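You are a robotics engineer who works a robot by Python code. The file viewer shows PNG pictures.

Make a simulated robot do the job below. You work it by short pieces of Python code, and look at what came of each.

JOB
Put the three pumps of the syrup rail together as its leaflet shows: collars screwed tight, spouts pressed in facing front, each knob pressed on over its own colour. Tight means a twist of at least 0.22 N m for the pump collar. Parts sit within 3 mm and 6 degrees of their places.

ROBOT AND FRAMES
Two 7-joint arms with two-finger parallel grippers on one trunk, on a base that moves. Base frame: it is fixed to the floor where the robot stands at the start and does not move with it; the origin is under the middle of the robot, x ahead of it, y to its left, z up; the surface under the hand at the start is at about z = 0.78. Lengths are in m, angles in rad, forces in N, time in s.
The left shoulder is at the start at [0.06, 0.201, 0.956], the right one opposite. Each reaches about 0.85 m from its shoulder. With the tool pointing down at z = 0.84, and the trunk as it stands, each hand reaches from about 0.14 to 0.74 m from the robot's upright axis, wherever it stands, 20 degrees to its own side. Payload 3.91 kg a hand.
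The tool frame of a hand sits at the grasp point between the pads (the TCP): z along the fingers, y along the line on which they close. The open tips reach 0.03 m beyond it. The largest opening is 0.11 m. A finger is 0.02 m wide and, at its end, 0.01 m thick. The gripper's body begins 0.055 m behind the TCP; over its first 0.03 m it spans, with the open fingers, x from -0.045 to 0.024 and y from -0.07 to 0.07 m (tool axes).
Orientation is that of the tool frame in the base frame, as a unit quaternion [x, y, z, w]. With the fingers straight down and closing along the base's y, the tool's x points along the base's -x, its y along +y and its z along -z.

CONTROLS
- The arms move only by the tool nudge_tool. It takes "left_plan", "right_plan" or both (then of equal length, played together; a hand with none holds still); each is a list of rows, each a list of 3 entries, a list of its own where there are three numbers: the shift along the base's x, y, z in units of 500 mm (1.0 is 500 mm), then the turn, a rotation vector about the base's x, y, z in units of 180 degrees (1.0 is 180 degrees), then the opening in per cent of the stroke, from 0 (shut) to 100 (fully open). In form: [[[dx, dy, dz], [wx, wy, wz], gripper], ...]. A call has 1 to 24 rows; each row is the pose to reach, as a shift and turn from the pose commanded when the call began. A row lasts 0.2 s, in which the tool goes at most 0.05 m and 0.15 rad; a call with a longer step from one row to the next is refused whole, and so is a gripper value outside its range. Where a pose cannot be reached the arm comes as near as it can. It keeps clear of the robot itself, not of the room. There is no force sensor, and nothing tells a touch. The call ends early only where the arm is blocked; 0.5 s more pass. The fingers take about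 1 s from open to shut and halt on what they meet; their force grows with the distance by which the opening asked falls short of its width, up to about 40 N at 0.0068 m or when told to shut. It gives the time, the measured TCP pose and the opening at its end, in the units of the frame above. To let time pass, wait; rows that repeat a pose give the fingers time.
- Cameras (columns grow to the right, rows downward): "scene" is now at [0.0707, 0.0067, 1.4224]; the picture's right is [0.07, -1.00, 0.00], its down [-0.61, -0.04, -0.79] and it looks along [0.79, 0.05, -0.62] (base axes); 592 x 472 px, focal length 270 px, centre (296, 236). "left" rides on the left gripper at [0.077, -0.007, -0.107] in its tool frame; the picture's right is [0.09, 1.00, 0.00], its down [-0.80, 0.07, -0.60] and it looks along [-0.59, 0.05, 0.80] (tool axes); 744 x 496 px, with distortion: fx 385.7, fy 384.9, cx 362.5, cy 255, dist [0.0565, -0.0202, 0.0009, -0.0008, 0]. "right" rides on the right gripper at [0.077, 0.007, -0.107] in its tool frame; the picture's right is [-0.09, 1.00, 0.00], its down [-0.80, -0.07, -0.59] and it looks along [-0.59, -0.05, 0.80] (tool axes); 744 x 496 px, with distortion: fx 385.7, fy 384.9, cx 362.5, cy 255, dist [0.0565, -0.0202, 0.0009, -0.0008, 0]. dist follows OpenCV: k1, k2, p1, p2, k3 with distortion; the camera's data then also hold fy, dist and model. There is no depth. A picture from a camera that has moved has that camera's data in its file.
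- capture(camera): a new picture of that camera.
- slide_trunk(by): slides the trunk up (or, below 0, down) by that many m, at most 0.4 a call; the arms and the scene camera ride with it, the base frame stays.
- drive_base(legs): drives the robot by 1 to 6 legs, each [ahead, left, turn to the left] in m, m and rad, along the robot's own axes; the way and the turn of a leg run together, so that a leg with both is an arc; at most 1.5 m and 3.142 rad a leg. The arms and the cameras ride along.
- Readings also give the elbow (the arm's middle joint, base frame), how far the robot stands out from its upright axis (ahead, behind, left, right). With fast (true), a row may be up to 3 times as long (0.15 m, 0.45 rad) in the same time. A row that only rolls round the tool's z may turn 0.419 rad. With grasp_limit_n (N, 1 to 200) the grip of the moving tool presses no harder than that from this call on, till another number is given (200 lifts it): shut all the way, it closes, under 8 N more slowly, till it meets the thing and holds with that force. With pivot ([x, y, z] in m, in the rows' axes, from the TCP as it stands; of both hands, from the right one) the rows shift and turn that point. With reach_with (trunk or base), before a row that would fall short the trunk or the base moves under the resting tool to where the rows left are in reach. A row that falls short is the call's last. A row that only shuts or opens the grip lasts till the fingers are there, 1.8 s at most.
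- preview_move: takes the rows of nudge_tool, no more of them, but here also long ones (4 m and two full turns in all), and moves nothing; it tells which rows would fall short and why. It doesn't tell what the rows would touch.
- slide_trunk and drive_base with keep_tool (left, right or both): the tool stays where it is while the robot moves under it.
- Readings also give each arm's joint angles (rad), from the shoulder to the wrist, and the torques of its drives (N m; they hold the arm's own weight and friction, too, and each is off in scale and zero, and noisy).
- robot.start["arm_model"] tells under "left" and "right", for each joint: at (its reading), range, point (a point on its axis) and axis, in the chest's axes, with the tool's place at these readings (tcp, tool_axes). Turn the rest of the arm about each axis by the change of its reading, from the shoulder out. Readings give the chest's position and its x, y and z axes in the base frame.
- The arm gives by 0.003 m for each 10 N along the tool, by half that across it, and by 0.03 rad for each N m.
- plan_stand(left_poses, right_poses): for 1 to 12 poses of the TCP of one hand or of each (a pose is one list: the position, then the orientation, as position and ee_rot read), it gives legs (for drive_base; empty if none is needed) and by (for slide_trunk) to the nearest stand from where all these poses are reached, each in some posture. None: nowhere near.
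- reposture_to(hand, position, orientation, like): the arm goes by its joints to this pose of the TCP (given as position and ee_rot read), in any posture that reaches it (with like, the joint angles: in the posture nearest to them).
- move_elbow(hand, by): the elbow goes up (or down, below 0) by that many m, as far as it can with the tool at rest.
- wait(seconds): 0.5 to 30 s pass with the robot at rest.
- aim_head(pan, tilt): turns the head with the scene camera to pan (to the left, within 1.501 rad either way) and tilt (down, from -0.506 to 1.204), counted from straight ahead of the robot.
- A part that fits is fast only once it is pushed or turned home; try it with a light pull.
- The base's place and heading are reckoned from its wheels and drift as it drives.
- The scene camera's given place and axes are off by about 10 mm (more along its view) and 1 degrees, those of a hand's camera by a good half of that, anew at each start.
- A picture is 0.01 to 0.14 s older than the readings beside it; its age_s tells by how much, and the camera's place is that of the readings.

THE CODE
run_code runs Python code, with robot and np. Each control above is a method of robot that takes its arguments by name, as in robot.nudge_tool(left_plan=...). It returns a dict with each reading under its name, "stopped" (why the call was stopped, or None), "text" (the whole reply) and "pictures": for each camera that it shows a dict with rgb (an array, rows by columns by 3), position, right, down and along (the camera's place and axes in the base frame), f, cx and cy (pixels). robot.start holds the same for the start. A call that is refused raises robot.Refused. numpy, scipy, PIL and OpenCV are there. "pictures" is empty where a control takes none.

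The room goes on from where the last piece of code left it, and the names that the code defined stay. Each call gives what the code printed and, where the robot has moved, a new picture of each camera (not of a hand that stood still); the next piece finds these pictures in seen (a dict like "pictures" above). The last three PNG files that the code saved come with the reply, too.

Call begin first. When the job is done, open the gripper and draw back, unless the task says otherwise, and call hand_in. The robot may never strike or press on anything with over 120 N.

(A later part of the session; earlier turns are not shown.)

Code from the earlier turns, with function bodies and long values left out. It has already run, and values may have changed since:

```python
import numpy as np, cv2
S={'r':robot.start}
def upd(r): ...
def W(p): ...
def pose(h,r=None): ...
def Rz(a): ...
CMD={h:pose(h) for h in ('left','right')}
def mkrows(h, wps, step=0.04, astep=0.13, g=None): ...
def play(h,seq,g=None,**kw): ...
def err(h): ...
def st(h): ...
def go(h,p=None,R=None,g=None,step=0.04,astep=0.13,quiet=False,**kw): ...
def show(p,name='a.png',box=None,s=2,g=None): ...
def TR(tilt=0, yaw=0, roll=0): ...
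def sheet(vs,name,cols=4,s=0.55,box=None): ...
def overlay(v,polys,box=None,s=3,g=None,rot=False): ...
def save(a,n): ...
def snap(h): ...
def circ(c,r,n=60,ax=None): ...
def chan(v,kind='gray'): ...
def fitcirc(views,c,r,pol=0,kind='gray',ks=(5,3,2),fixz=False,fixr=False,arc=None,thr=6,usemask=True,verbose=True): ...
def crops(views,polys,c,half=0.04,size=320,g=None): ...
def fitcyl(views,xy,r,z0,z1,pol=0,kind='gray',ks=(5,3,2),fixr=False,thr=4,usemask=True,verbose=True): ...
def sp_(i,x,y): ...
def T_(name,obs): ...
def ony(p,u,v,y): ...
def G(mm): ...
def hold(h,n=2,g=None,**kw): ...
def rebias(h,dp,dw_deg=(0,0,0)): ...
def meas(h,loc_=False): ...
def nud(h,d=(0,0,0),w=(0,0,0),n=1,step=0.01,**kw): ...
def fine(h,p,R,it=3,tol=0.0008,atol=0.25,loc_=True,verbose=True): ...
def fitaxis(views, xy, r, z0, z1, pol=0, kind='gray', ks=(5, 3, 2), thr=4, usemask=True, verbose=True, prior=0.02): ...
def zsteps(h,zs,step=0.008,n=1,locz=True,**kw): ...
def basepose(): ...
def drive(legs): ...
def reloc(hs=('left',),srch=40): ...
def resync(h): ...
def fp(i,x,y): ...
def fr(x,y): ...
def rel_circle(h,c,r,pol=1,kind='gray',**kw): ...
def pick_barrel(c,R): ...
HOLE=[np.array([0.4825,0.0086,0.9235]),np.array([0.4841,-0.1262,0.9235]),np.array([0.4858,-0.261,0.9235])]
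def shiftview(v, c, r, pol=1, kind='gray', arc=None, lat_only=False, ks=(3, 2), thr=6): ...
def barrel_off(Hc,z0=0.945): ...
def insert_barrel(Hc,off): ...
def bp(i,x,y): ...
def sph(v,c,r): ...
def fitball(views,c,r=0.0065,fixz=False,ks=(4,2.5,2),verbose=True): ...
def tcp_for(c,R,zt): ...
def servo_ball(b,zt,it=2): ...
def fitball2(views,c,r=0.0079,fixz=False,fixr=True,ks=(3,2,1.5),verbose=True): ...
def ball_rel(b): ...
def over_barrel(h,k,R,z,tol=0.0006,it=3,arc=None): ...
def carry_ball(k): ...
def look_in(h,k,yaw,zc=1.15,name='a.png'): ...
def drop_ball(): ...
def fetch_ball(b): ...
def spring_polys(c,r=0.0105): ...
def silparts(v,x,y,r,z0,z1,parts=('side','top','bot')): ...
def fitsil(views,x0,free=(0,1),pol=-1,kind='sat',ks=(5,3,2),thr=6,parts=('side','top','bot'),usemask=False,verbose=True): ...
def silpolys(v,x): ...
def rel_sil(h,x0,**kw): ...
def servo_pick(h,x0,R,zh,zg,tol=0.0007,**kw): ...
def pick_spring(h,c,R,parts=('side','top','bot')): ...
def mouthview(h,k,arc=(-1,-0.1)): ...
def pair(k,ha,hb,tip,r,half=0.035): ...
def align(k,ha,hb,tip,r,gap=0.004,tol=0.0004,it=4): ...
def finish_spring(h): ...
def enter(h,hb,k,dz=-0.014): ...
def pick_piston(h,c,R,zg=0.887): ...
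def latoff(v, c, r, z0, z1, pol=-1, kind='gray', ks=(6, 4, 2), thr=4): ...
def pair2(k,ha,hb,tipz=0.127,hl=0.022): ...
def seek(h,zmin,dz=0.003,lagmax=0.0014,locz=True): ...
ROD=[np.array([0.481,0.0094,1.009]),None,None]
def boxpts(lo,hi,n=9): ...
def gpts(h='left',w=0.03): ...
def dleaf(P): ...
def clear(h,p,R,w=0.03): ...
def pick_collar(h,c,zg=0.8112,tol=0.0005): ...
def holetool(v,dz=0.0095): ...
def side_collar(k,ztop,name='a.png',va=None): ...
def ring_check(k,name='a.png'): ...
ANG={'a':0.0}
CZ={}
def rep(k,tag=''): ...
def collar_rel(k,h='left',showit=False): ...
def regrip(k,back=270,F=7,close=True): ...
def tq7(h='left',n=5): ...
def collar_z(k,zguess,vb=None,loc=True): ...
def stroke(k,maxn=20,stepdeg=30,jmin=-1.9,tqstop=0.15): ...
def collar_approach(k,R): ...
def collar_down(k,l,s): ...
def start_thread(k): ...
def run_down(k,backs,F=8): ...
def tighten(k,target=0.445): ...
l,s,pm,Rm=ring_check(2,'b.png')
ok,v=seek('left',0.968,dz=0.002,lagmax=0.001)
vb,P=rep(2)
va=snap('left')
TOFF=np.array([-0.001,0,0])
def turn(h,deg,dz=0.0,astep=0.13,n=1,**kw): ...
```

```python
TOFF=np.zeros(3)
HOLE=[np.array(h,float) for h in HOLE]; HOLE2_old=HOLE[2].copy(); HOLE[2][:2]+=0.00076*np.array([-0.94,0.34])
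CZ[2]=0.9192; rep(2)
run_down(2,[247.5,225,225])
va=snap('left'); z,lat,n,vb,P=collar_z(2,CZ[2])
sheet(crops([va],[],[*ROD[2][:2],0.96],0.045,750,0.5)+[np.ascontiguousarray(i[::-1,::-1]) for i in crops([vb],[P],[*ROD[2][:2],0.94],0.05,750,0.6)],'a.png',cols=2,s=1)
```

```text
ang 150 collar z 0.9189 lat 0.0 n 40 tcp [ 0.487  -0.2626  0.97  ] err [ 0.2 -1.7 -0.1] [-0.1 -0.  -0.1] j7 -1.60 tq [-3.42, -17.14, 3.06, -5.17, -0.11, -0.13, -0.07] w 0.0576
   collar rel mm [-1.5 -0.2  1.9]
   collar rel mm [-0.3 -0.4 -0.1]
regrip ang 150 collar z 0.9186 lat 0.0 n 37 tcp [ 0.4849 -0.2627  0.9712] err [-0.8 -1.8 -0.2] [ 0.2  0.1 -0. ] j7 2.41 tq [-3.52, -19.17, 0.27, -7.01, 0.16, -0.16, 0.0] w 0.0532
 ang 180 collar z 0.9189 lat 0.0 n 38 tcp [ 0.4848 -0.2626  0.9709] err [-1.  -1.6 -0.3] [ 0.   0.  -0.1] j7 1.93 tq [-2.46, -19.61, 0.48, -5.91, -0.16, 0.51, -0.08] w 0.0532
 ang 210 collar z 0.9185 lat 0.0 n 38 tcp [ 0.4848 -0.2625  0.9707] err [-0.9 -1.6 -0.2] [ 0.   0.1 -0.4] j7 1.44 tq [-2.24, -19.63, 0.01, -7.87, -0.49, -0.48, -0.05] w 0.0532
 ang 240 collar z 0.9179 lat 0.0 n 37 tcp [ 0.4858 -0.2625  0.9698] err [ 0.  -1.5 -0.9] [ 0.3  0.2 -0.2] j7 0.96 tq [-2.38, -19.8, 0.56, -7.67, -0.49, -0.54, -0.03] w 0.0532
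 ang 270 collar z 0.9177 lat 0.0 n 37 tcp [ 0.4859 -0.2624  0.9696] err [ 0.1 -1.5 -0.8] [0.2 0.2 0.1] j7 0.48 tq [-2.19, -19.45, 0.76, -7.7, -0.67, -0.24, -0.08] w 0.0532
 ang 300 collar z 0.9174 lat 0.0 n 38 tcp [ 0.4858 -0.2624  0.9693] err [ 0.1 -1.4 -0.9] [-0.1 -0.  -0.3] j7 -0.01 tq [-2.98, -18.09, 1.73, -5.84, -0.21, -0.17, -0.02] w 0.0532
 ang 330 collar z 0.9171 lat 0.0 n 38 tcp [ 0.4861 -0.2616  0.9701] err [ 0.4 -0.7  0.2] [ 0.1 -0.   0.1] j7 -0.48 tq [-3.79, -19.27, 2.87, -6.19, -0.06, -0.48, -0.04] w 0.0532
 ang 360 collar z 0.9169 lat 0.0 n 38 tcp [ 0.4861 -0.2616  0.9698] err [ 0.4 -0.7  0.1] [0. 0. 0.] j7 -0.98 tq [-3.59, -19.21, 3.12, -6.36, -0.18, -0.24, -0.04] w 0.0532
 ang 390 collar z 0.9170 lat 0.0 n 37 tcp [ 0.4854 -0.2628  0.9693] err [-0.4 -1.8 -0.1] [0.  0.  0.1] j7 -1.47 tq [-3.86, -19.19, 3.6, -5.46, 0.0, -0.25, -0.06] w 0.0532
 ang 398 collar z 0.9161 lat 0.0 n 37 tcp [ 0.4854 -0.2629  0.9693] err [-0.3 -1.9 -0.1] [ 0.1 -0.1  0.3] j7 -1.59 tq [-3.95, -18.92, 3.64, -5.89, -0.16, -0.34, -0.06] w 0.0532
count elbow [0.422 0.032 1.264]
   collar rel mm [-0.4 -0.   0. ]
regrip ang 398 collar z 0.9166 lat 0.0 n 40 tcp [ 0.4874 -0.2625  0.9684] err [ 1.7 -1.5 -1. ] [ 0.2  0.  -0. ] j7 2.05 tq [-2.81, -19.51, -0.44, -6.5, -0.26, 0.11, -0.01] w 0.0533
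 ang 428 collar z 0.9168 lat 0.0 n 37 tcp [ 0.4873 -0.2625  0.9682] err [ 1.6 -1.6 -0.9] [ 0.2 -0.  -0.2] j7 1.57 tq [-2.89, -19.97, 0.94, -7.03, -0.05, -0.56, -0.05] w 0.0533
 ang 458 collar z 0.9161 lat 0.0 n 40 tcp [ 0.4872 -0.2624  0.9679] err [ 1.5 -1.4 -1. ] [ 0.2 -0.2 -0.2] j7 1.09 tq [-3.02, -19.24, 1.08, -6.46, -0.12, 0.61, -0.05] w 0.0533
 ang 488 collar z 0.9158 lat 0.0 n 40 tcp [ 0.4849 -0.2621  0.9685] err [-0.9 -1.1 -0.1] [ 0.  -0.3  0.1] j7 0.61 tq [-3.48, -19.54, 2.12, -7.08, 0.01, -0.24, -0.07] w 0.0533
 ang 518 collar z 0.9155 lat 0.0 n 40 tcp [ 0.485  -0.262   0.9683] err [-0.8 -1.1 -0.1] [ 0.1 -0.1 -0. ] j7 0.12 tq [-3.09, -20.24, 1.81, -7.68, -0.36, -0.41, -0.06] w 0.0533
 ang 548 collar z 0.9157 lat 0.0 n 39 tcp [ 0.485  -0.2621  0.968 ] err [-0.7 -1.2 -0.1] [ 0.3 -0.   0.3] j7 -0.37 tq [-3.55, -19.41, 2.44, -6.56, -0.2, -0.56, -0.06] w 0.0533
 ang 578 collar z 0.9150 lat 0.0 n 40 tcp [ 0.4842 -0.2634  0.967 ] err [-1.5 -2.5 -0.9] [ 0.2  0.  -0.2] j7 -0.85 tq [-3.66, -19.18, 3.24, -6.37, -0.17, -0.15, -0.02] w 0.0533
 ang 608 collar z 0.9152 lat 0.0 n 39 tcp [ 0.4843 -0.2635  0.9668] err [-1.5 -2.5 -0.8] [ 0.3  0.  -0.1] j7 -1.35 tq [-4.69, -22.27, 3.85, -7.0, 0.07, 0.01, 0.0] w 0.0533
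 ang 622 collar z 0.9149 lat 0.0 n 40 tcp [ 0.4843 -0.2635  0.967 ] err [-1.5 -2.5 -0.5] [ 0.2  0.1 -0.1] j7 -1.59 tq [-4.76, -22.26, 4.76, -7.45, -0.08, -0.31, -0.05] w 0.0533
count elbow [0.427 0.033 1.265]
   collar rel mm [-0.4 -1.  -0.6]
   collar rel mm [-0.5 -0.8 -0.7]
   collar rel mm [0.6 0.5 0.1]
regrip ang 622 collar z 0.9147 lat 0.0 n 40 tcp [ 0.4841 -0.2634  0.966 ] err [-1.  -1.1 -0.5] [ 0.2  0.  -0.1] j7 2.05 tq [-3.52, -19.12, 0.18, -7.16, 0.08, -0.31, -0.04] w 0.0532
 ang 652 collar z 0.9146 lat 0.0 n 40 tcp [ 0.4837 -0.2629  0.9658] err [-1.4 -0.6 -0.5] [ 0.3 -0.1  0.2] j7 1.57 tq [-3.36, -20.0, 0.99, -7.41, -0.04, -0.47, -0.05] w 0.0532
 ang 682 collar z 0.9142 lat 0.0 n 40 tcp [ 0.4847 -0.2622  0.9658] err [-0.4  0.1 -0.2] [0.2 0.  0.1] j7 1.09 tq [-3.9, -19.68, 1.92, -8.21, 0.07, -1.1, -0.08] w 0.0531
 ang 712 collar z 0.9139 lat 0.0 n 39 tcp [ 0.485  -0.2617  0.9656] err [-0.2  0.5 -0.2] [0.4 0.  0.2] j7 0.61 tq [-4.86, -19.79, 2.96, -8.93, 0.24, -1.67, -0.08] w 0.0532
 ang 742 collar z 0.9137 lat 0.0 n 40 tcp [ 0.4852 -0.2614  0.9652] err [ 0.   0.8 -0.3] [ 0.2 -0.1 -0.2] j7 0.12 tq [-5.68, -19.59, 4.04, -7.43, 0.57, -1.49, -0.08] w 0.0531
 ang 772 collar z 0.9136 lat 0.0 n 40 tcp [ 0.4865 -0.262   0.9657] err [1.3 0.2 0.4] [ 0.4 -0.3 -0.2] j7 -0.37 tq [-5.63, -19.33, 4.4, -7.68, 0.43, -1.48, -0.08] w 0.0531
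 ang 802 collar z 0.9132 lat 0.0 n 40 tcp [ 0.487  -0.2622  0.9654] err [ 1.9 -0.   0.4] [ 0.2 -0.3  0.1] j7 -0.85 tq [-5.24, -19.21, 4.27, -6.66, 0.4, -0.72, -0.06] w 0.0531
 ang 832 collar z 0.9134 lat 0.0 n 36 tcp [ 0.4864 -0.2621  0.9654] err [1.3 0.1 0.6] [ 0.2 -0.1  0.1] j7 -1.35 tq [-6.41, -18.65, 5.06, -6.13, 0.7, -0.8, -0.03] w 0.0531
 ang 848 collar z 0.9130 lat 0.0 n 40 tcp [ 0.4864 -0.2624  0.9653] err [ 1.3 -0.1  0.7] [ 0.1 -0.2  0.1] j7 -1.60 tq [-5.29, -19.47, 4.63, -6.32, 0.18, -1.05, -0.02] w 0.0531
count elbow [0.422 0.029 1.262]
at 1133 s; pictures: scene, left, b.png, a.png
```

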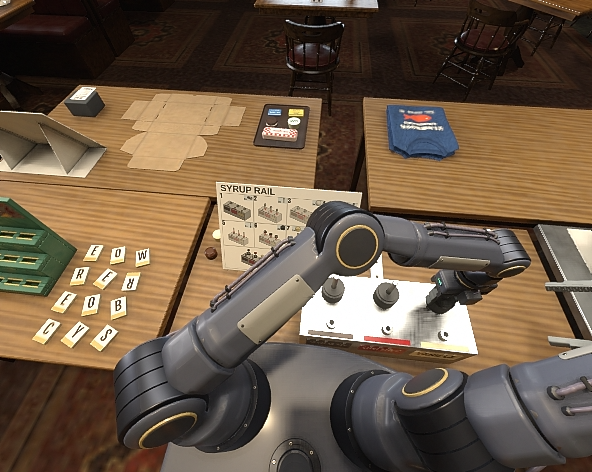

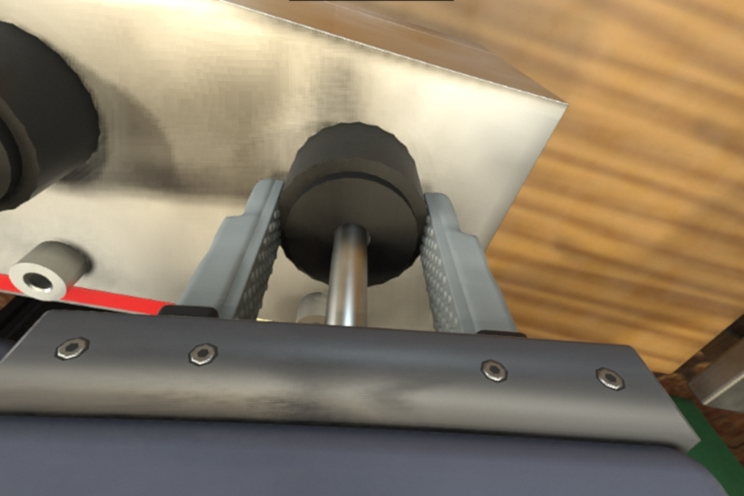

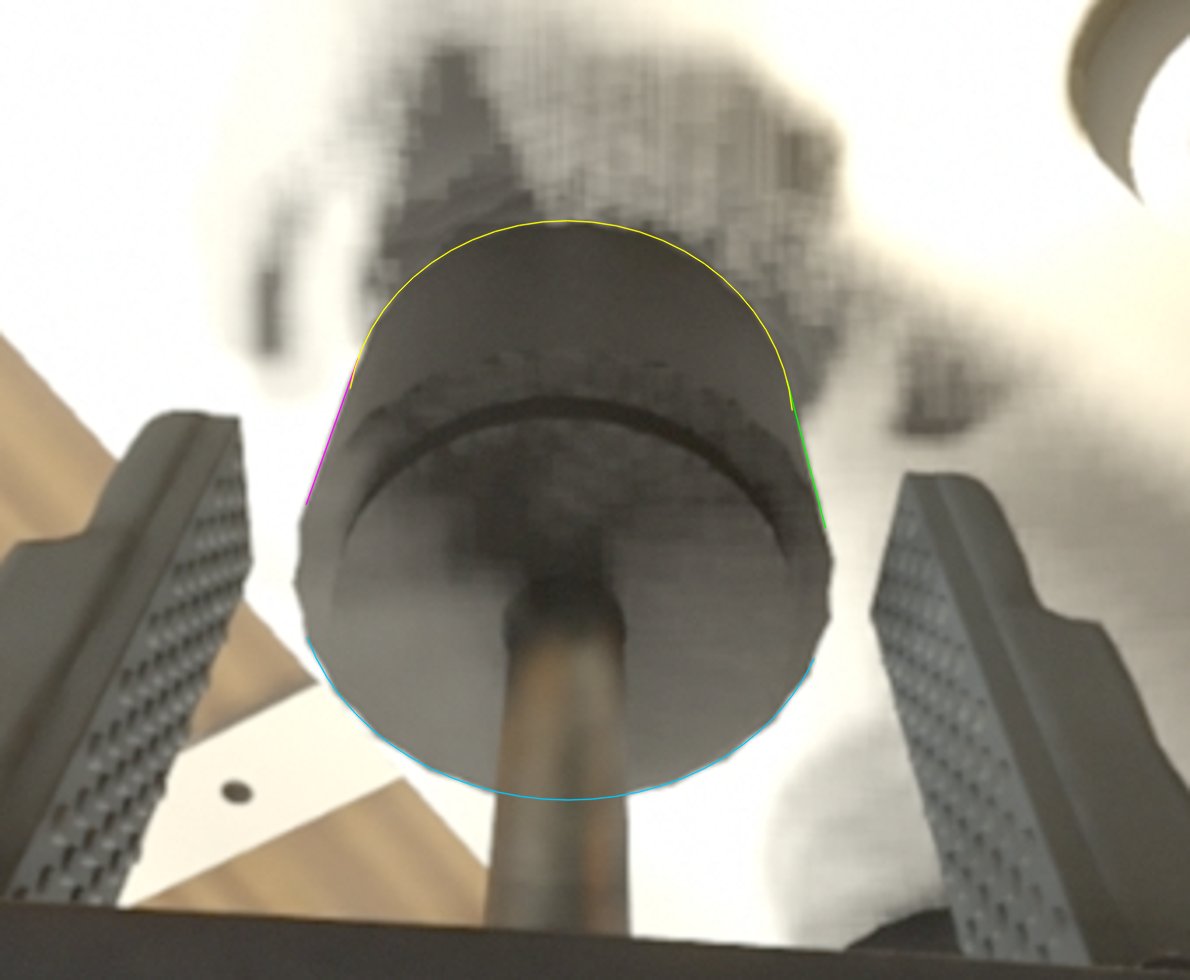

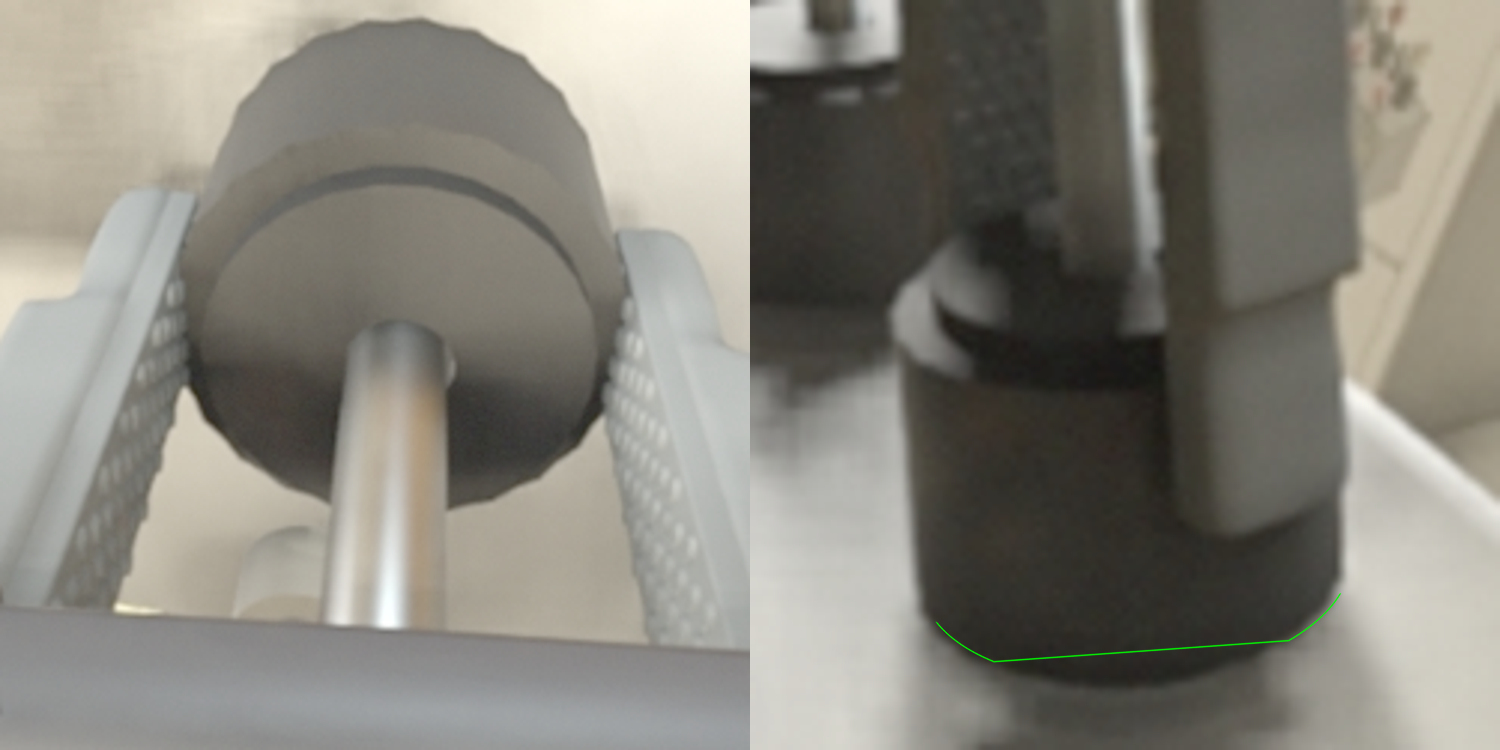

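```python
regrip(2,back=225,F=10)
r=stroke(2,maxn=5,stepdeg=30,tqstop=0.17); print(r)
if r=='count': r=stroke(2,maxn=18,stepdeg=7,tqstop=0.17,jmin=-2.3); print(r)
if r=='torque': tighten(2)
```

```text
collar rel mm [ 0.4  0.8 -1.1]
   collar rel mm [ 0.1 -0.4  0.9]
regrip ang 848 collar z 0.9128 lat 0.0 n 40 tcp [ 0.4853 -0.2633  0.9654] err [-0.1 -1.6  1.5] [ 0.  -0.3  0.1] j7 2.05 tq [-3.75, -19.38, 0.34, -6.84, 0.12, -0.37, 0.03] w 0.0528
 ang 878 collar z 0.9129 lat 0.0 n 40 tcp [ 0.4852 -0.2631  0.9652] err [-0.2 -1.4  1.6] [-0.1 -0.2  0.1] j7 1.57 tq [-3.18, -18.75, 0.84, -6.29, -0.03, -0.53, -0.09] w 0.0528
 ang 908 collar z 0.9123 lat 0.0 n 37 tcp [ 0.4852 -0.2631  0.9649] err [-0.2 -1.4  1.5] [-0.1 -0.2  0. ] j7 1.09 tq [-3.74, -19.01, 1.59, -7.57, 0.04, -0.2, -0.07] w 0.0528
 ang 938 collar z 0.9121 lat 0.0 n 40 tcp [ 0.4852 -0.2616  0.964 ] err [-0.2  0.1  0.9] [-0.1 -0.1 -0. ] j7 0.61 tq [-3.62, -17.67, 2.27, -6.41, 0.12, -0.44, -0.09] w 0.0528
 ang 968 collar z 0.9118 lat 0.0 n 40 tcp [ 0.4853 -0.2616  0.9637] err [-0.1  0.1  0.8] [-0.1 -0.  -0.2] j7 0.12 tq [-4.04, -18.46, 2.88, -6.88, 0.17, -0.21, -0.05] w 0.0528
 ang 998 collar z 0.9121 lat 0.0 n 40 tcp [ 0.4855 -0.2616  0.9635] err [0.1 0.1 0.9] [-0.   0.1 -0.1] j7 -0.36 tq [-3.87, -19.2, 2.76, -6.47, -0.02, -0.38, -0.05] w 0.0528
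count
 ang 1004 collar z 0.9120 lat 0.0 n 40 tcp [ 0.4856 -0.2617  0.9625] err [ 0.2 -0.  -0. ] [ 0.1  0.  -0.1] j7 -0.47 tq [-5.08, -18.92, 3.93, -5.8, 0.41, -0.39, -0.06] w 0.0528
 ang 1012 collar z 0.9118 lat 0.0 n 40 tcp [ 0.4856 -0.2617  0.9625] err [ 0.2 -0.   0. ] [-0.   0.1  0.1] j7 -0.59 tq [-4.84, -18.26, 4.0, -4.99, 0.39, -0.39, -0.06] w 0.0528
 ang 1018 collar z 0.9118 lat 0.0 n 40 tcp [ 0.4856 -0.2617  0.9624] err [ 0.2 -0.  -0. ] [-0.  -0.1 -0. ] j7 -0.70 tq [-4.7, -17.68, 3.72, -4.86, 0.38, -0.44, -0.1] w 0.0528
 ang 1026 collar z 0.9114 lat 0.0 n 40 tcp [ 0.4856 -0.2618  0.9623] err [ 0.2 -0.1 -0.1] [0.1 0.  0.1] j7 -0.82 tq [-4.96, -17.92, 4.02, -4.55, 0.31, -0.49, -0.07] w 0.0528
 ang 1032 collar z 0.9114 lat 0.0 n 40 tcp [ 0.4856 -0.2618  0.9623] err [ 0.2 -0.1 -0. ] [-0.   0.1 -0.2] j7 -0.94 tq [-4.61, -17.65, 3.76, -4.93, 0.28, -0.28, -0.1] w 0.0528
 ang 1040 collar z 0.9117 lat 0.0 n 40 tcp [ 0.4856 -0.2618  0.9622] err [ 0.2 -0.1 -0.1] [0.  0.  0.1] j7 -1.05 tq [-5.25, -18.37, 4.5, -5.36, 0.49, 0.02, -0.04] w 0.0528
 ang 1046 collar z 0.9115 lat 0.0 n 40 tcp [ 0.4856 -0.2618  0.9622] err [ 0.2 -0.1  0. ] [ 0.  -0.1  0.1] j7 -1.16 tq [-5.12, -18.25, 4.43, -5.06, 0.41, -0.28, -0.08] w 0.0528
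 ang 1054 collar z 0.9116 lat 0.0 n 40 tcp [ 0.4857 -0.2619  0.9621] err [ 0.3 -0.2 -0. ] [0.  0.  0.1] j7 -1.28 tq [-5.17, -17.36, 4.39, -4.85, 0.41, -0.44, -0.07] w 0.0528
 ang 1060 collar z 0.9114 lat 0.0 n 40 tcp [ 0.4857 -0.2619  0.962 ] err [ 0.3 -0.2 -0.1] [-0.1 -0.  -0. ] j7 -1.40 tq [-5.32, -17.43, 4.41, -5.55, 0.43, -0.87, -0.03] w 0.0528
 ang 1068 collar z 0.9115 lat 0.0 n 40 tcp [ 0.4857 -0.2619  0.962 ] err [ 0.3 -0.2 -0. ] [-0.  -0.1  0.1] j7 -1.51 tq [-5.07, -17.03, 4.36, -5.17, 0.37, -0.28, -0.05] w 0.0528
 ang 1074 collar z 0.9113 lat 0.0 n 40 tcp [ 0.4857 -0.2617  0.9631] err [0.3 0.  1.1] [-0.1 -0.1 -0. ] j7 -1.63 tq [-5.25, -17.13, 4.35, -4.97, 0.39, -0.2, -0.04] w 0.0528
 ang 1082 collar z 0.9110 lat 0.0 n 40 tcp [ 0.4857 -0.2618  0.9631] err [ 0.3 -0.1  1.2] [-0.1  0.   0.2] j7 -1.74 tq [-5.25, -17.42, 4.42, -4.48, 0.37, -0.36, -0.21] w 0.0528
torque
 ang 1084 collar z 0.9109 lat 0.0 n 40 tcp [ 0.4857 -0.2618  0.9631] err [ 0.3 -0.1  1.2] [0.  0.  0.2] j7 -1.79 tq [-5.48, -17.97, 4.38, -4.43, 0.35, -0.43, -0.26] w 0.0528
 ang 1088 collar z 0.9108 lat 0.0 n 40 tcp [ 0.4857 -0.2618  0.9631] err [ 0.3 -0.1  1.2] [-0.2 -0.1  0.3] j7 -1.84 tq [-5.22, -17.03, 4.2, -4.33, 0.28, -0.29, -0.32] w 0.0528
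 ang 1089 collar z 0.9108 lat 0.0 n 40 tcp [ 0.4857 -0.2618  0.963 ] err [ 0.3 -0.1  1.1] [ 0.1 -0.1  0.6] j7 -1.86 tq [-5.51, -17.22, 4.09, -4.55, 0.34, -0.41, -0.32] w 0.0528
 ang 1090 collar z 0.9109 lat 0.0 n 40 tcp [ 0.4857 -0.2618  0.963 ] err [ 0.3 -0.1  1.1] [-0.  -0.1  0.5] j7 -1.89 tq [-5.43, -17.22, 4.0, -4.27, 0.32, -0.35, -0.38] w 0.0528
 ang 1092 collar z 0.9109 lat 0.0 n 40 tcp [ 0.4856 -0.2618  0.963 ] err [ 0.2 -0.1  1.1] [0.1 0.  0.6] j7 -1.91 tq [-5.15, -17.19, 4.35, -4.19, 0.12, -0.37, -0.4] w 0.0528
 ang 1094 collar z 0.9109 lat 0.0 n 40 tcp [ 0.4856 -0.2618  0.963 ] err [ 0.2 -0.1  1.1] [ 0.1 -0.1  0.8] j7 -1.93 tq [-5.23, -17.14, 4.45, -4.42, 0.17, -0.32, -0.45] w 0.0528
rest [-0.37 -0.31 -0.28]
at 1164 s; pictures: scene, left, b.png, a.png
```

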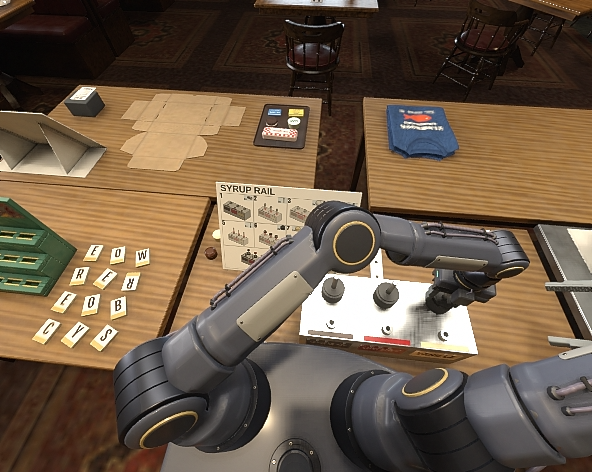

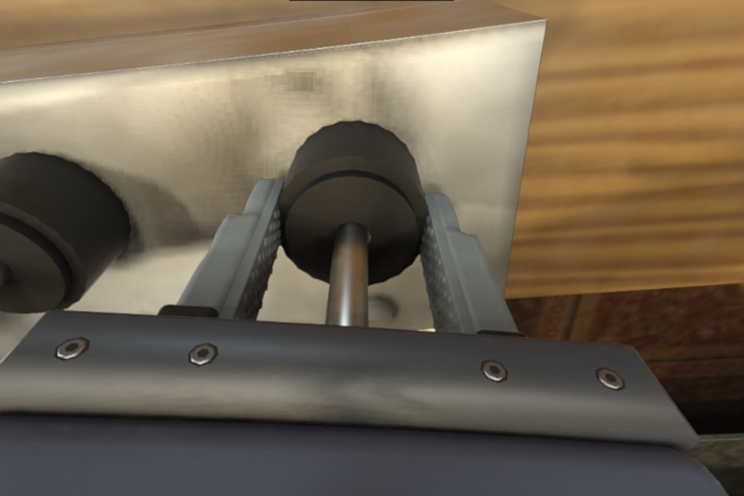

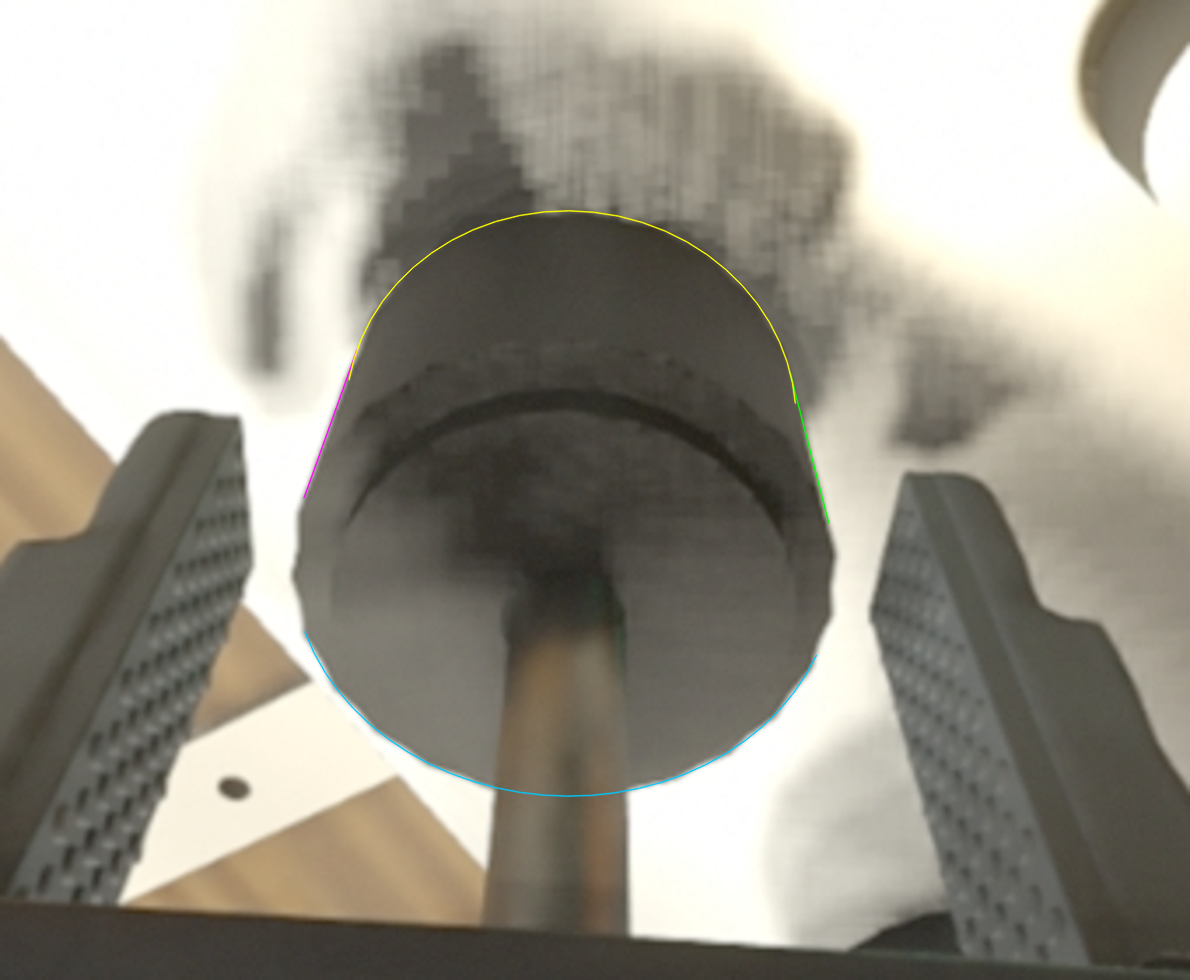

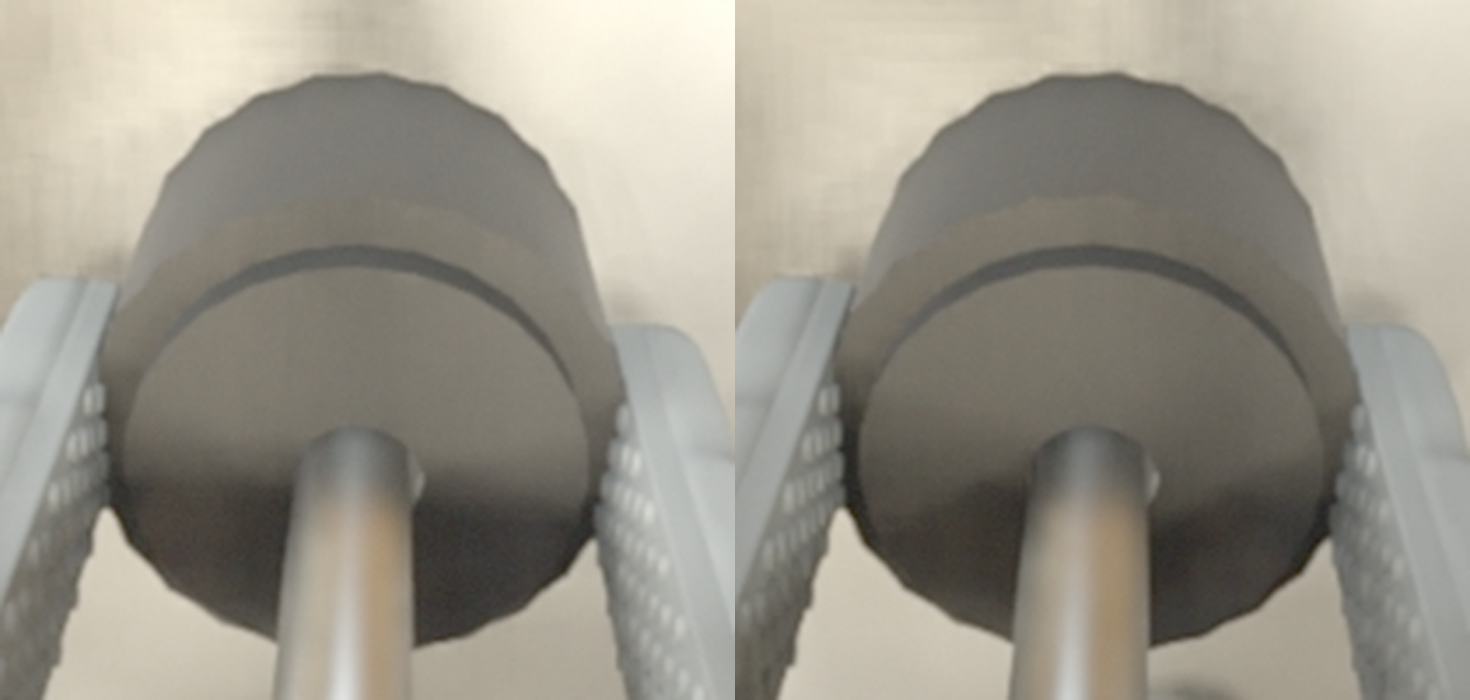

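```python
hold('left',3,g=G(76)); nud('left',[0,0,0.135],step=0.02,n=0); HOLE[2]=HOLE2_old
print('roll now',np.degrees(np.arctan2(-CMD['left'][1][1,0],-CMD['left'][1][0,0])).round(1))
go('left',[0.50,0.05,1.11],TR(0,0,-110),quiet=True); go('left',[0.55,0.30,1.10],TR(0,0,-90),g=G(56))
print('elbow',W(S['r']['left_elbow']).round(3))
if W(S['r']['left_elbow'])[2]<1.40: upd(robot.move_elbow(hand='left',by=0.08)); print('elbow',W(S['r']['left_elbow']).round(3))
resync('left')
def armclear(h='left'):
    e=W(S['r'][h+'_elbow']); p,R=pose(h); w=p-0.205*R[:,2]; P=e+np.linspace(0,1,30)[:,None]*(w-e)
    print('elbow',e.round(3),'wrist',w.round(3),'forearm axis to leaflet mm',round(float(dleaf(P).min()*1000)),clear(h,p,R,S['r'][h+'_grip_width']))
RK=TR(20,-90,0)
for c in ([0.635,0.42],[0.713,0.414]): print(clear('left',[c[0],c[1]+0.006,0.795],RK,0.056))
go('left',[0.60,0.44,1.05],RK,quiet=True); go('left',[0.635,0.43,0.87],RK,step=0.025); hold('left',1); armclear()
v=snap('left'); KN=[v]
go('right',[0.43,-0.435,1.10],TR(47,72),quiet=True); go('right',[0.43,-0.165,1.10],TR(47,72),quiet=True); go('right',[0.43,-0.165,1.068],TR(47,72))
show(v,'a.png',box=(200,0,560,330),s=3,g=0.8)
```

```text
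roll now 169.0
left p [0.5485 0.3011 1.1015] err mm [-1.5  1.1  1.5] deg [-0.  -0.3  0.1] w 0.0581 q [0.019, 0.213, 0.112, 1.927, -0.428, 1.07, -1.267] tq [-3.79, -8.02, 2.21, -5.68, -0.13, -0.11, 0.01]
elbow [0.283 0.382 1.456]
resync left [-2.4  1.4  1.6]
{'fing': 37, 'body': 35, 'wrist': 48, 'cam': 118}
{'fing': 65, 'body': 29, 'wrist': 52, 'cam': 115}
left p [0.6385 0.4272 0.8684] err mm [ 3.5 -2.8 -1.6] deg [-0.2  0.  -0.1] w 0.0557 q [0.553, 0.89, 0.058, 1.438, -0.059, 0.82, -2.058] tq [-4.8, -16.35, 2.46, -3.55, 0.23, 0.03, 0.05]
elbow [0.432 0.472 1.298] wrist [0.638 0.498 1.061] forearm axis to leaflet mm 168 {'fing': 38, 'body': 36, 'wrist': 64, 'cam': 123}
right p [ 0.4276 -0.1658  1.0664] err mm [-2.4 -0.8 -1.6] deg [ 0.1 -0.   0.1] w 0.1102 q [0.588, -0.016, -0.136, 2.372, 0.59, 0.99, -2.398] tq [-1.09, -5.06, 1.02, -2.1, 0.24, 0.73, 0.0]
at 1181 s; pictures: scene, right, left, a.png
```

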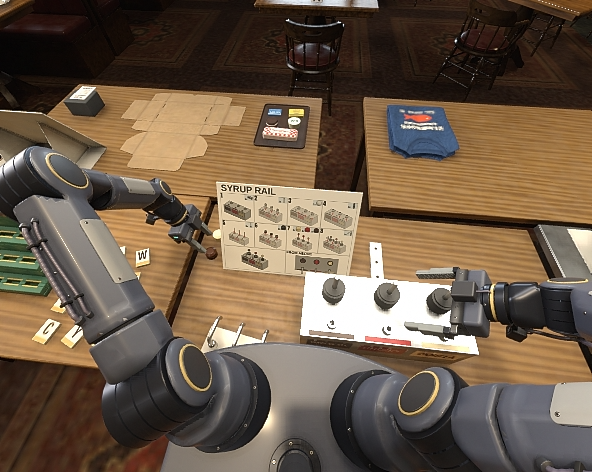

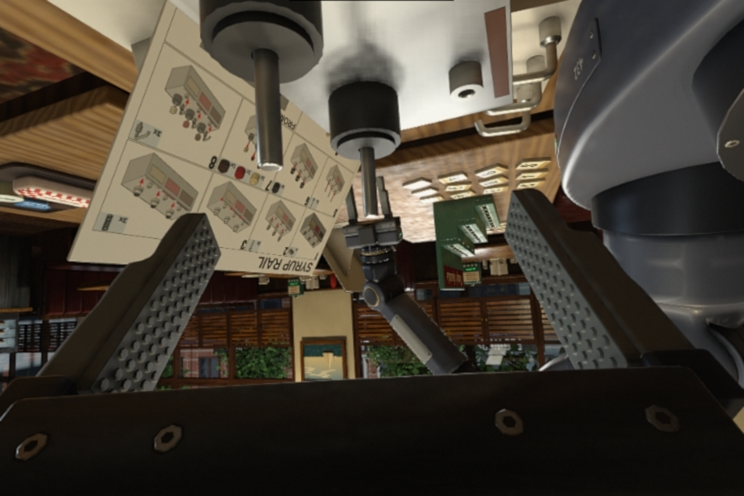

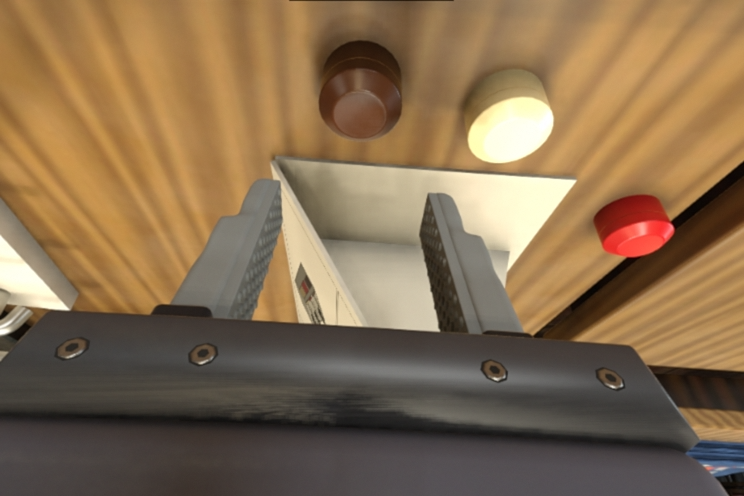

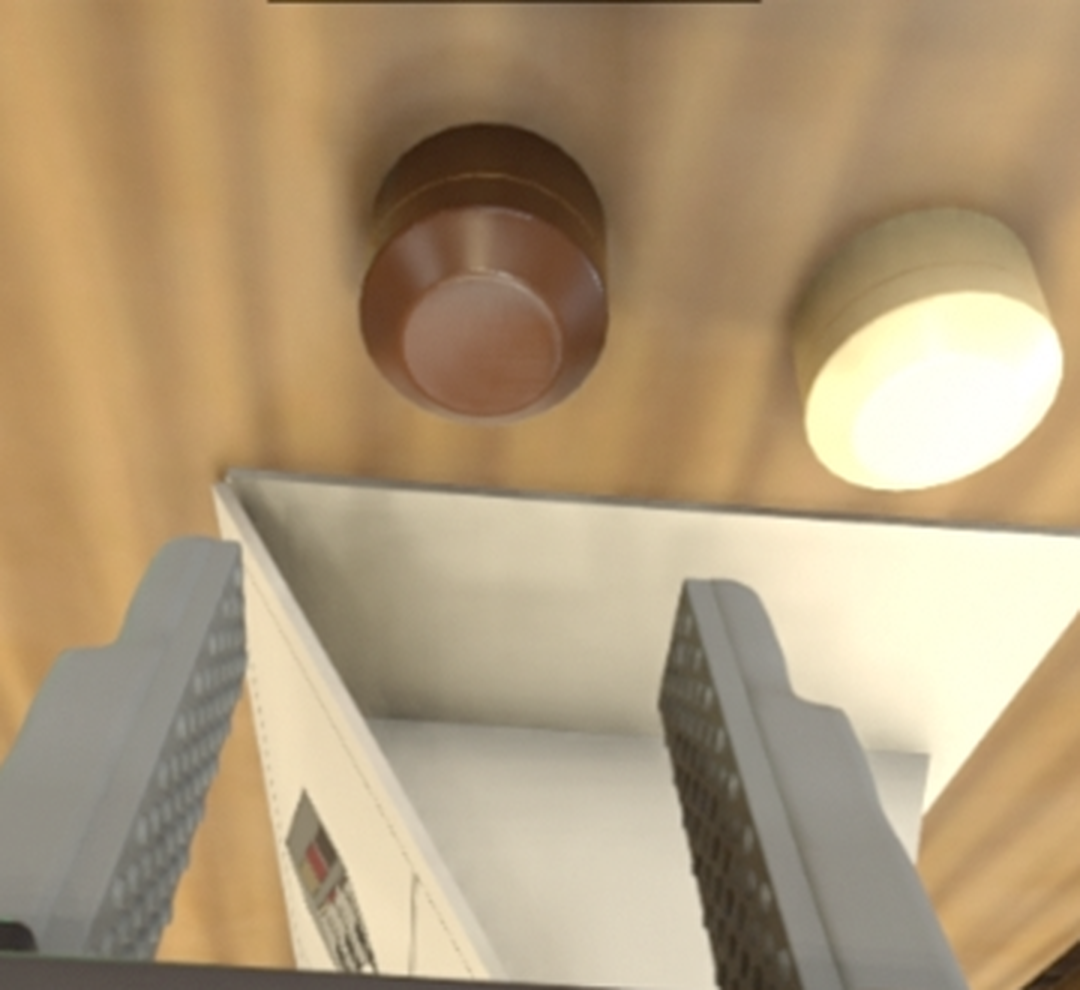

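```python
ZT2=0.7605
x=fitsil([v],[0.639,0.42,0.0185,ZT2,0.779],free=(0,1,2,4),pol=1,kind='gray',ks=(9,6,3,2))
xt=fitcirc([v],[x[0],x[1],0.785],0.011,pol=-1,usemask=False,fixz=True,ks=(5,3,2),thr=3)
# top height from requiring the same xy
d=np.append(xt[:2],0.785)-v['position']; t=((x[:2]-v['position'][:2])@d[:2])/(d[:2]@d[:2]); print('top z',(v['position']+t*d).round(4),'r',xt[3]*t)
save(overlay(v,silpolys(v,x)+[circ(xt[:3],xt[3]),circ([x[0],x[1],x[4]],x[2])],(280,10,440,170),6,0.7),'a.png')
```

```text
sil [0.6381 0.4198 0.0197 0.7605 0.7819] [(24, 0.17), (12, 0.43), (25, 0.22), (28, 0.13)]
c [0.6382 0.4177 0.785 ] dia mm 25.24 [(55, 0.23)]
top z [0.6382 0.4198 0.7878] r 0.01239311924233353
at 1181 s; pictures: a.png
```

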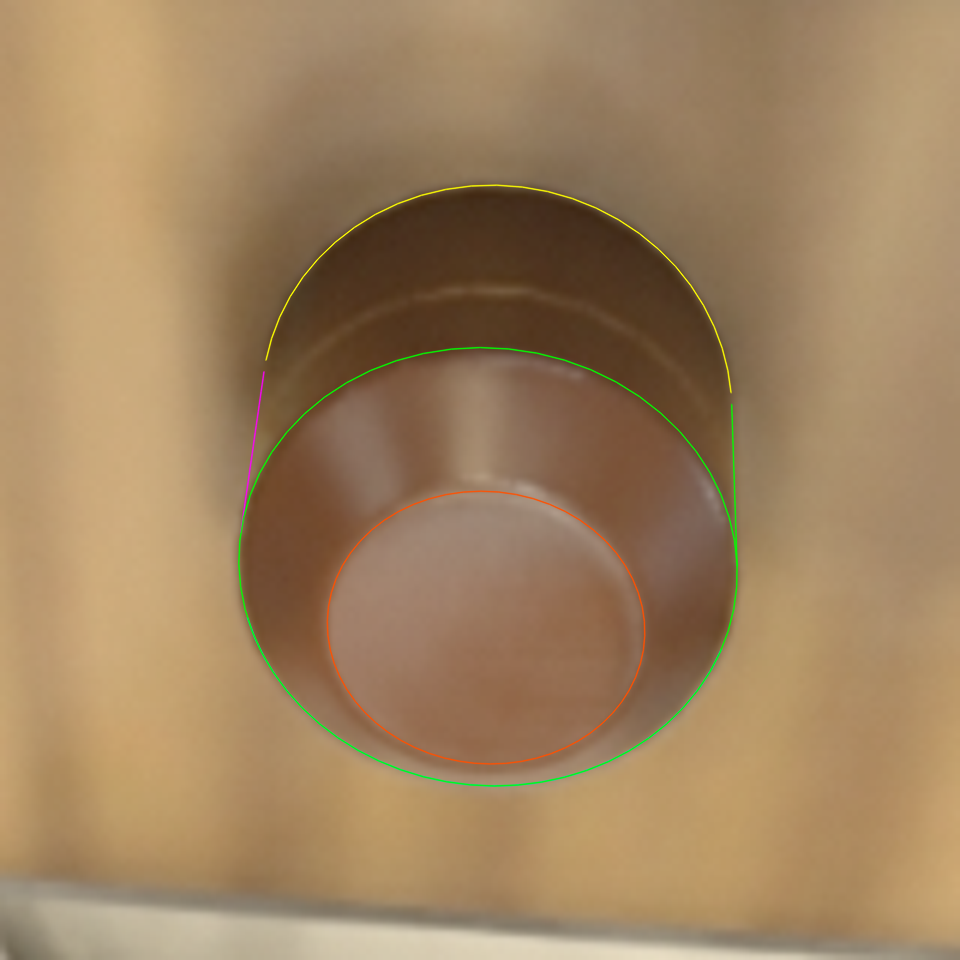

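```python
def knob_rel(h,x0,pol=1,kind='gray',parts=('side','top','bot'),ks=(7,4,2),thr=6):
    v=snap(h); p,R=pose(h); dz=(p[2]-v['tp'][2])/2; v['position']=v['position']+[0,0,dz]; v['tp']=v['tp']+[0,0,dz]
    x=fitsil([v],[x0[0],x0[1],0.0197,ZT2,0.782],pol=pol,kind=kind,ks=ks,parts=parts,verbose=False,thr=thr); return v,x
def servo_knob(h,x,zg,zc=0.774,zmid=0.835,**kw):
    R=CMD[h][1]; want=R[:2,2]/-R[2,2]*(zg-zc)
    for zt,it in ((zmid,1),(zg,3)):
        for i in range(it+1):
            v,x=knob_rel(h,x,**kw); e=x[:2]-v['tp'][:2]-want; dz=zt-v['tp'][2]; print('  knob',x[:2].round(4),'err mm',(e*1000).round(1),'tcp z',v['tp'][2].round(4))
            if i==it or (np.abs(e).max()<0.0006 and abs(dz)<0.001): break
            assert np.abs(e).max()<0.008
            g=1.0 if abs(dz)>0.005 else 0.75
            nud(h,[g*e[0],g*e[1],0],n=0) if abs(dz)>0.005 else None
            nud(h,[0,0,dz],step=0.01,n=2) if abs(dz)>0.005 else nud(h,[g*e[0],g*e[1],0.7*dz],n=2)
    st(h); save(overlay(v,silpolys(v,x),(220,70,500,330),4,0.7),'b.png'); return v,x
v,x=servo_knob('left',x,0.7945); armclear()
```

```text
knob [0.6379 0.42  ] err mm [0.5 1.7] tcp z 0.8688
  knob [0.6374 0.4196] err mm [ 0.8 -1.1] tcp z 0.8346
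  knob [0.6374 0.4196] err mm [ 0.8 -1.2] tcp z 0.8346
  knob [0.6378 0.4198] err mm [ 0.5 -0.7] tcp z 0.7965
  knob [0.6383 0.42  ] err mm [0.1 0.7] tcp z 0.794
  knob [0.6383 0.4201] err mm [0.1 0.7] tcp z 0.7941
left p [0.6379 0.427  0.7943] err mm [ 1.2 -3.4 -0.8] deg [-0.2  0.1 -0.1] w 0.0557 q [0.597, 1.07, 0.059, 1.347, -0.077, 0.731, -2.091] tq [-5.21, -16.4, 2.6, -3.46, 0.16, 0.15, -0.01]
elbow [0.455 0.482 1.239] wrist [0.638 0.498 0.987] forearm axis to leaflet mm 147 {'fing': 39, 'body': 36, 'wrist': 49, 'cam': 119}
at 1186 s; pictures: scene, left, b.png
```

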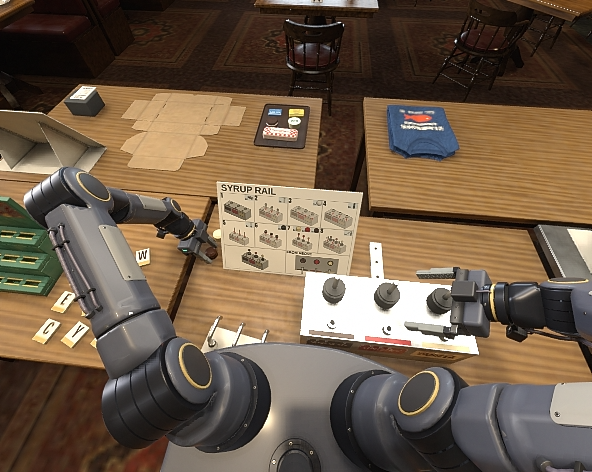

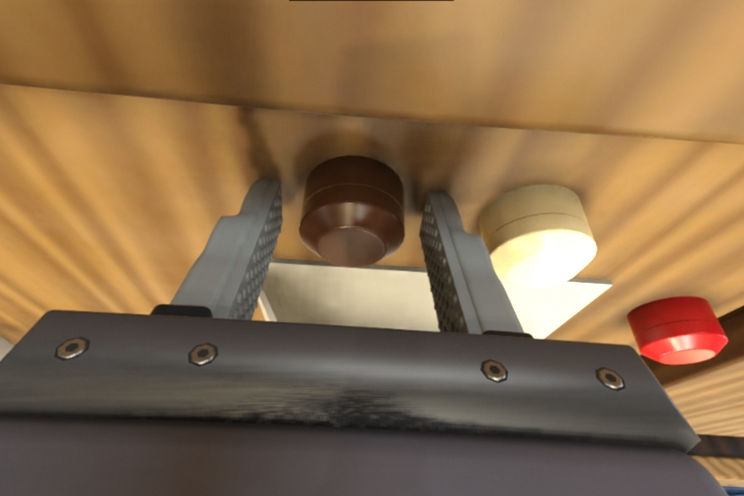

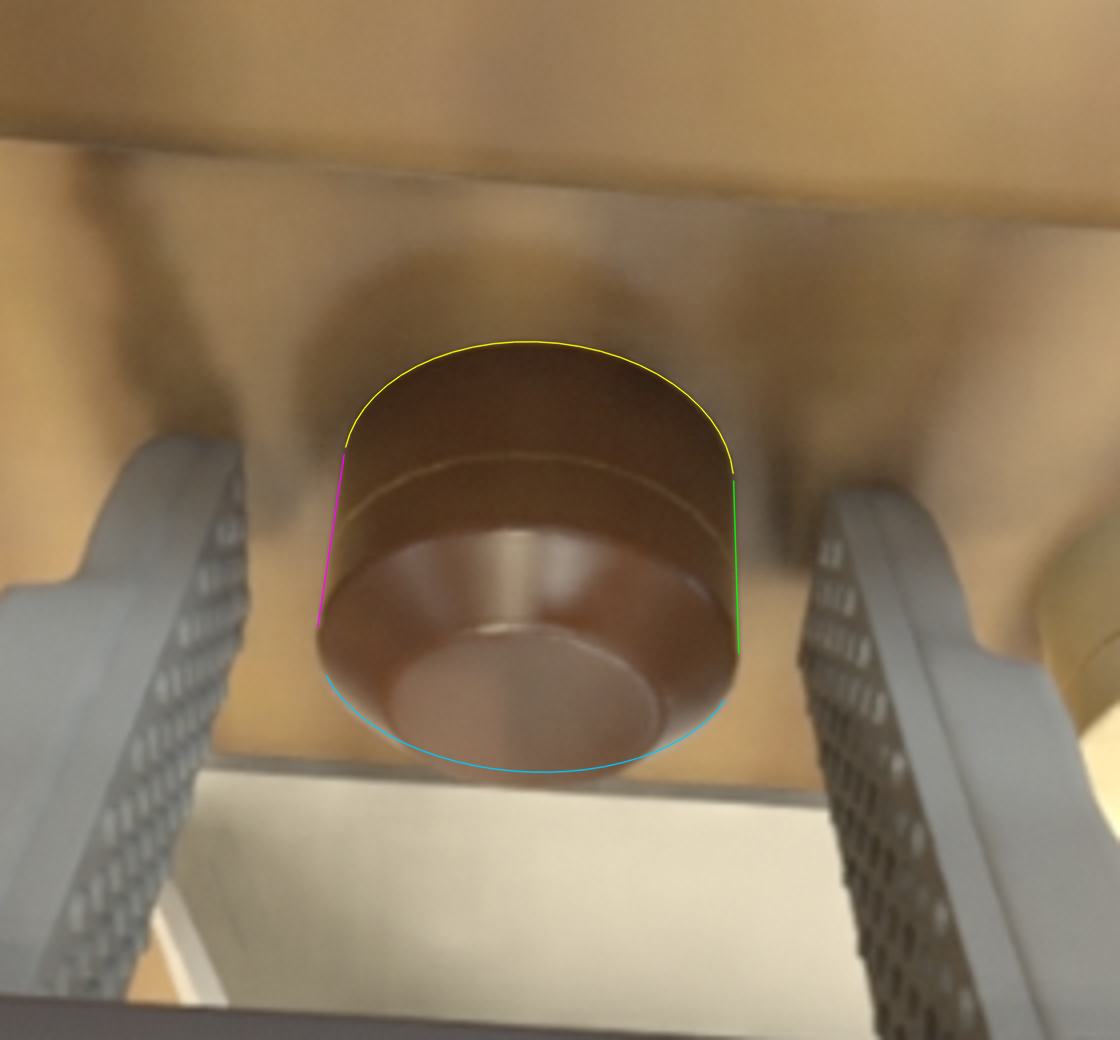

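```python
KT={}
def grip_knob(h,x,**kw):
    hold(h,1,g=G(46)); hold(h,3,g=0,grasp_limit_n=15); hold(h,1,grasp_limit_n=35); st(h)
    va,x=knob_rel(h,x,**kw); KT['p']=va['tR'].T@(np.array([x[0],x[1],ZT2])-va['tp']); KT['a']=va['tR'].T@np.array([0,0,1.])
    print('knob bottom in tool mm',(KT['p']*1000).round(1),'axis',KT['a'].round(3))
    nud(h,[0,0,0.03],step=0.008); st(h); vb=snap(h)
    sheet([overlay(v,knobpolys(v),(230,90,490,320),3,0.7) for v in (va,vb)],'a.png',cols=2,s=1)
def knobpose(v): return v['tp']+v['tR']@KT['p'], v['tR']@KT['a']
def knobpolys(v,c=None,a=None):
    if c is None: c,a=knobpose(v)
    return [circ(c,0.0197,ax=a),circ(c+0.0215*a,0.0197,ax=a),circ(c+0.0273*a,0.0124,ax=a)]
grip_knob('left',x,parts=('top','bot'))
rebias('left',[0.001,-0.002,0])
go('left',[0.635,0.44,1.10],None,step=0.03,quiet=True)
RP=TR(20,-45,0)
def tcp_for(c,R): return np.asarray(c)-R@KT['p']
go('left',[0.50,0.12,1.11],RP,step=0.03,quiet=True)
go('left',tcp_for([0.4818,0.009,1.04],RP),RP,step=0.02); hold('left',1); armclear()
```

```text
left p [0.6384 0.4279 0.7942] err mm [ 1.6 -2.6 -0.9] deg [-0.2  0.3 -0.1] w 0.0385 q [0.595, 1.07, 0.059, 1.344, -0.079, 0.735, -2.087] tq [-4.58, -15.23, 1.78, -3.21, -0.02, 0.29, 0.0]
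knob bottom in tool mm [ 4.9  0.2 34.5] axis [-0.343 -0.003 -0.939]
left p [0.6391 0.4274 0.8213] err mm [ 2.3 -3.1 -3.8] deg [-0.3  0.3 -0.2] w 0.0385 q [0.581, 1.002, 0.063, 1.382, -0.079, 0.766, -2.068] tq [-5.16, -16.94, 2.52, -3.5, 0.25, 0.27, -0.05]
left p [0.4782 0.0119 1.0717] err mm [ 1.7 -2.1 -2.4] deg [-0.2  0.1 -0.5] w 0.0385 q [-0.682, 0.461, 0.18, 2.115, -0.628, 0.564, 0.531] tq [-2.41, -8.6, 2.26, -5.46, -0.07, -0.49, -0.04]
elbow [0.33  0.284 1.462] wrist [0.429 0.063 1.264] forearm axis to leaflet mm 393 {'fing': 203, 'body': 230, 'wrist': 276, 'cam': 314}
at 1198 s; pictures: scene, left, a.png
```

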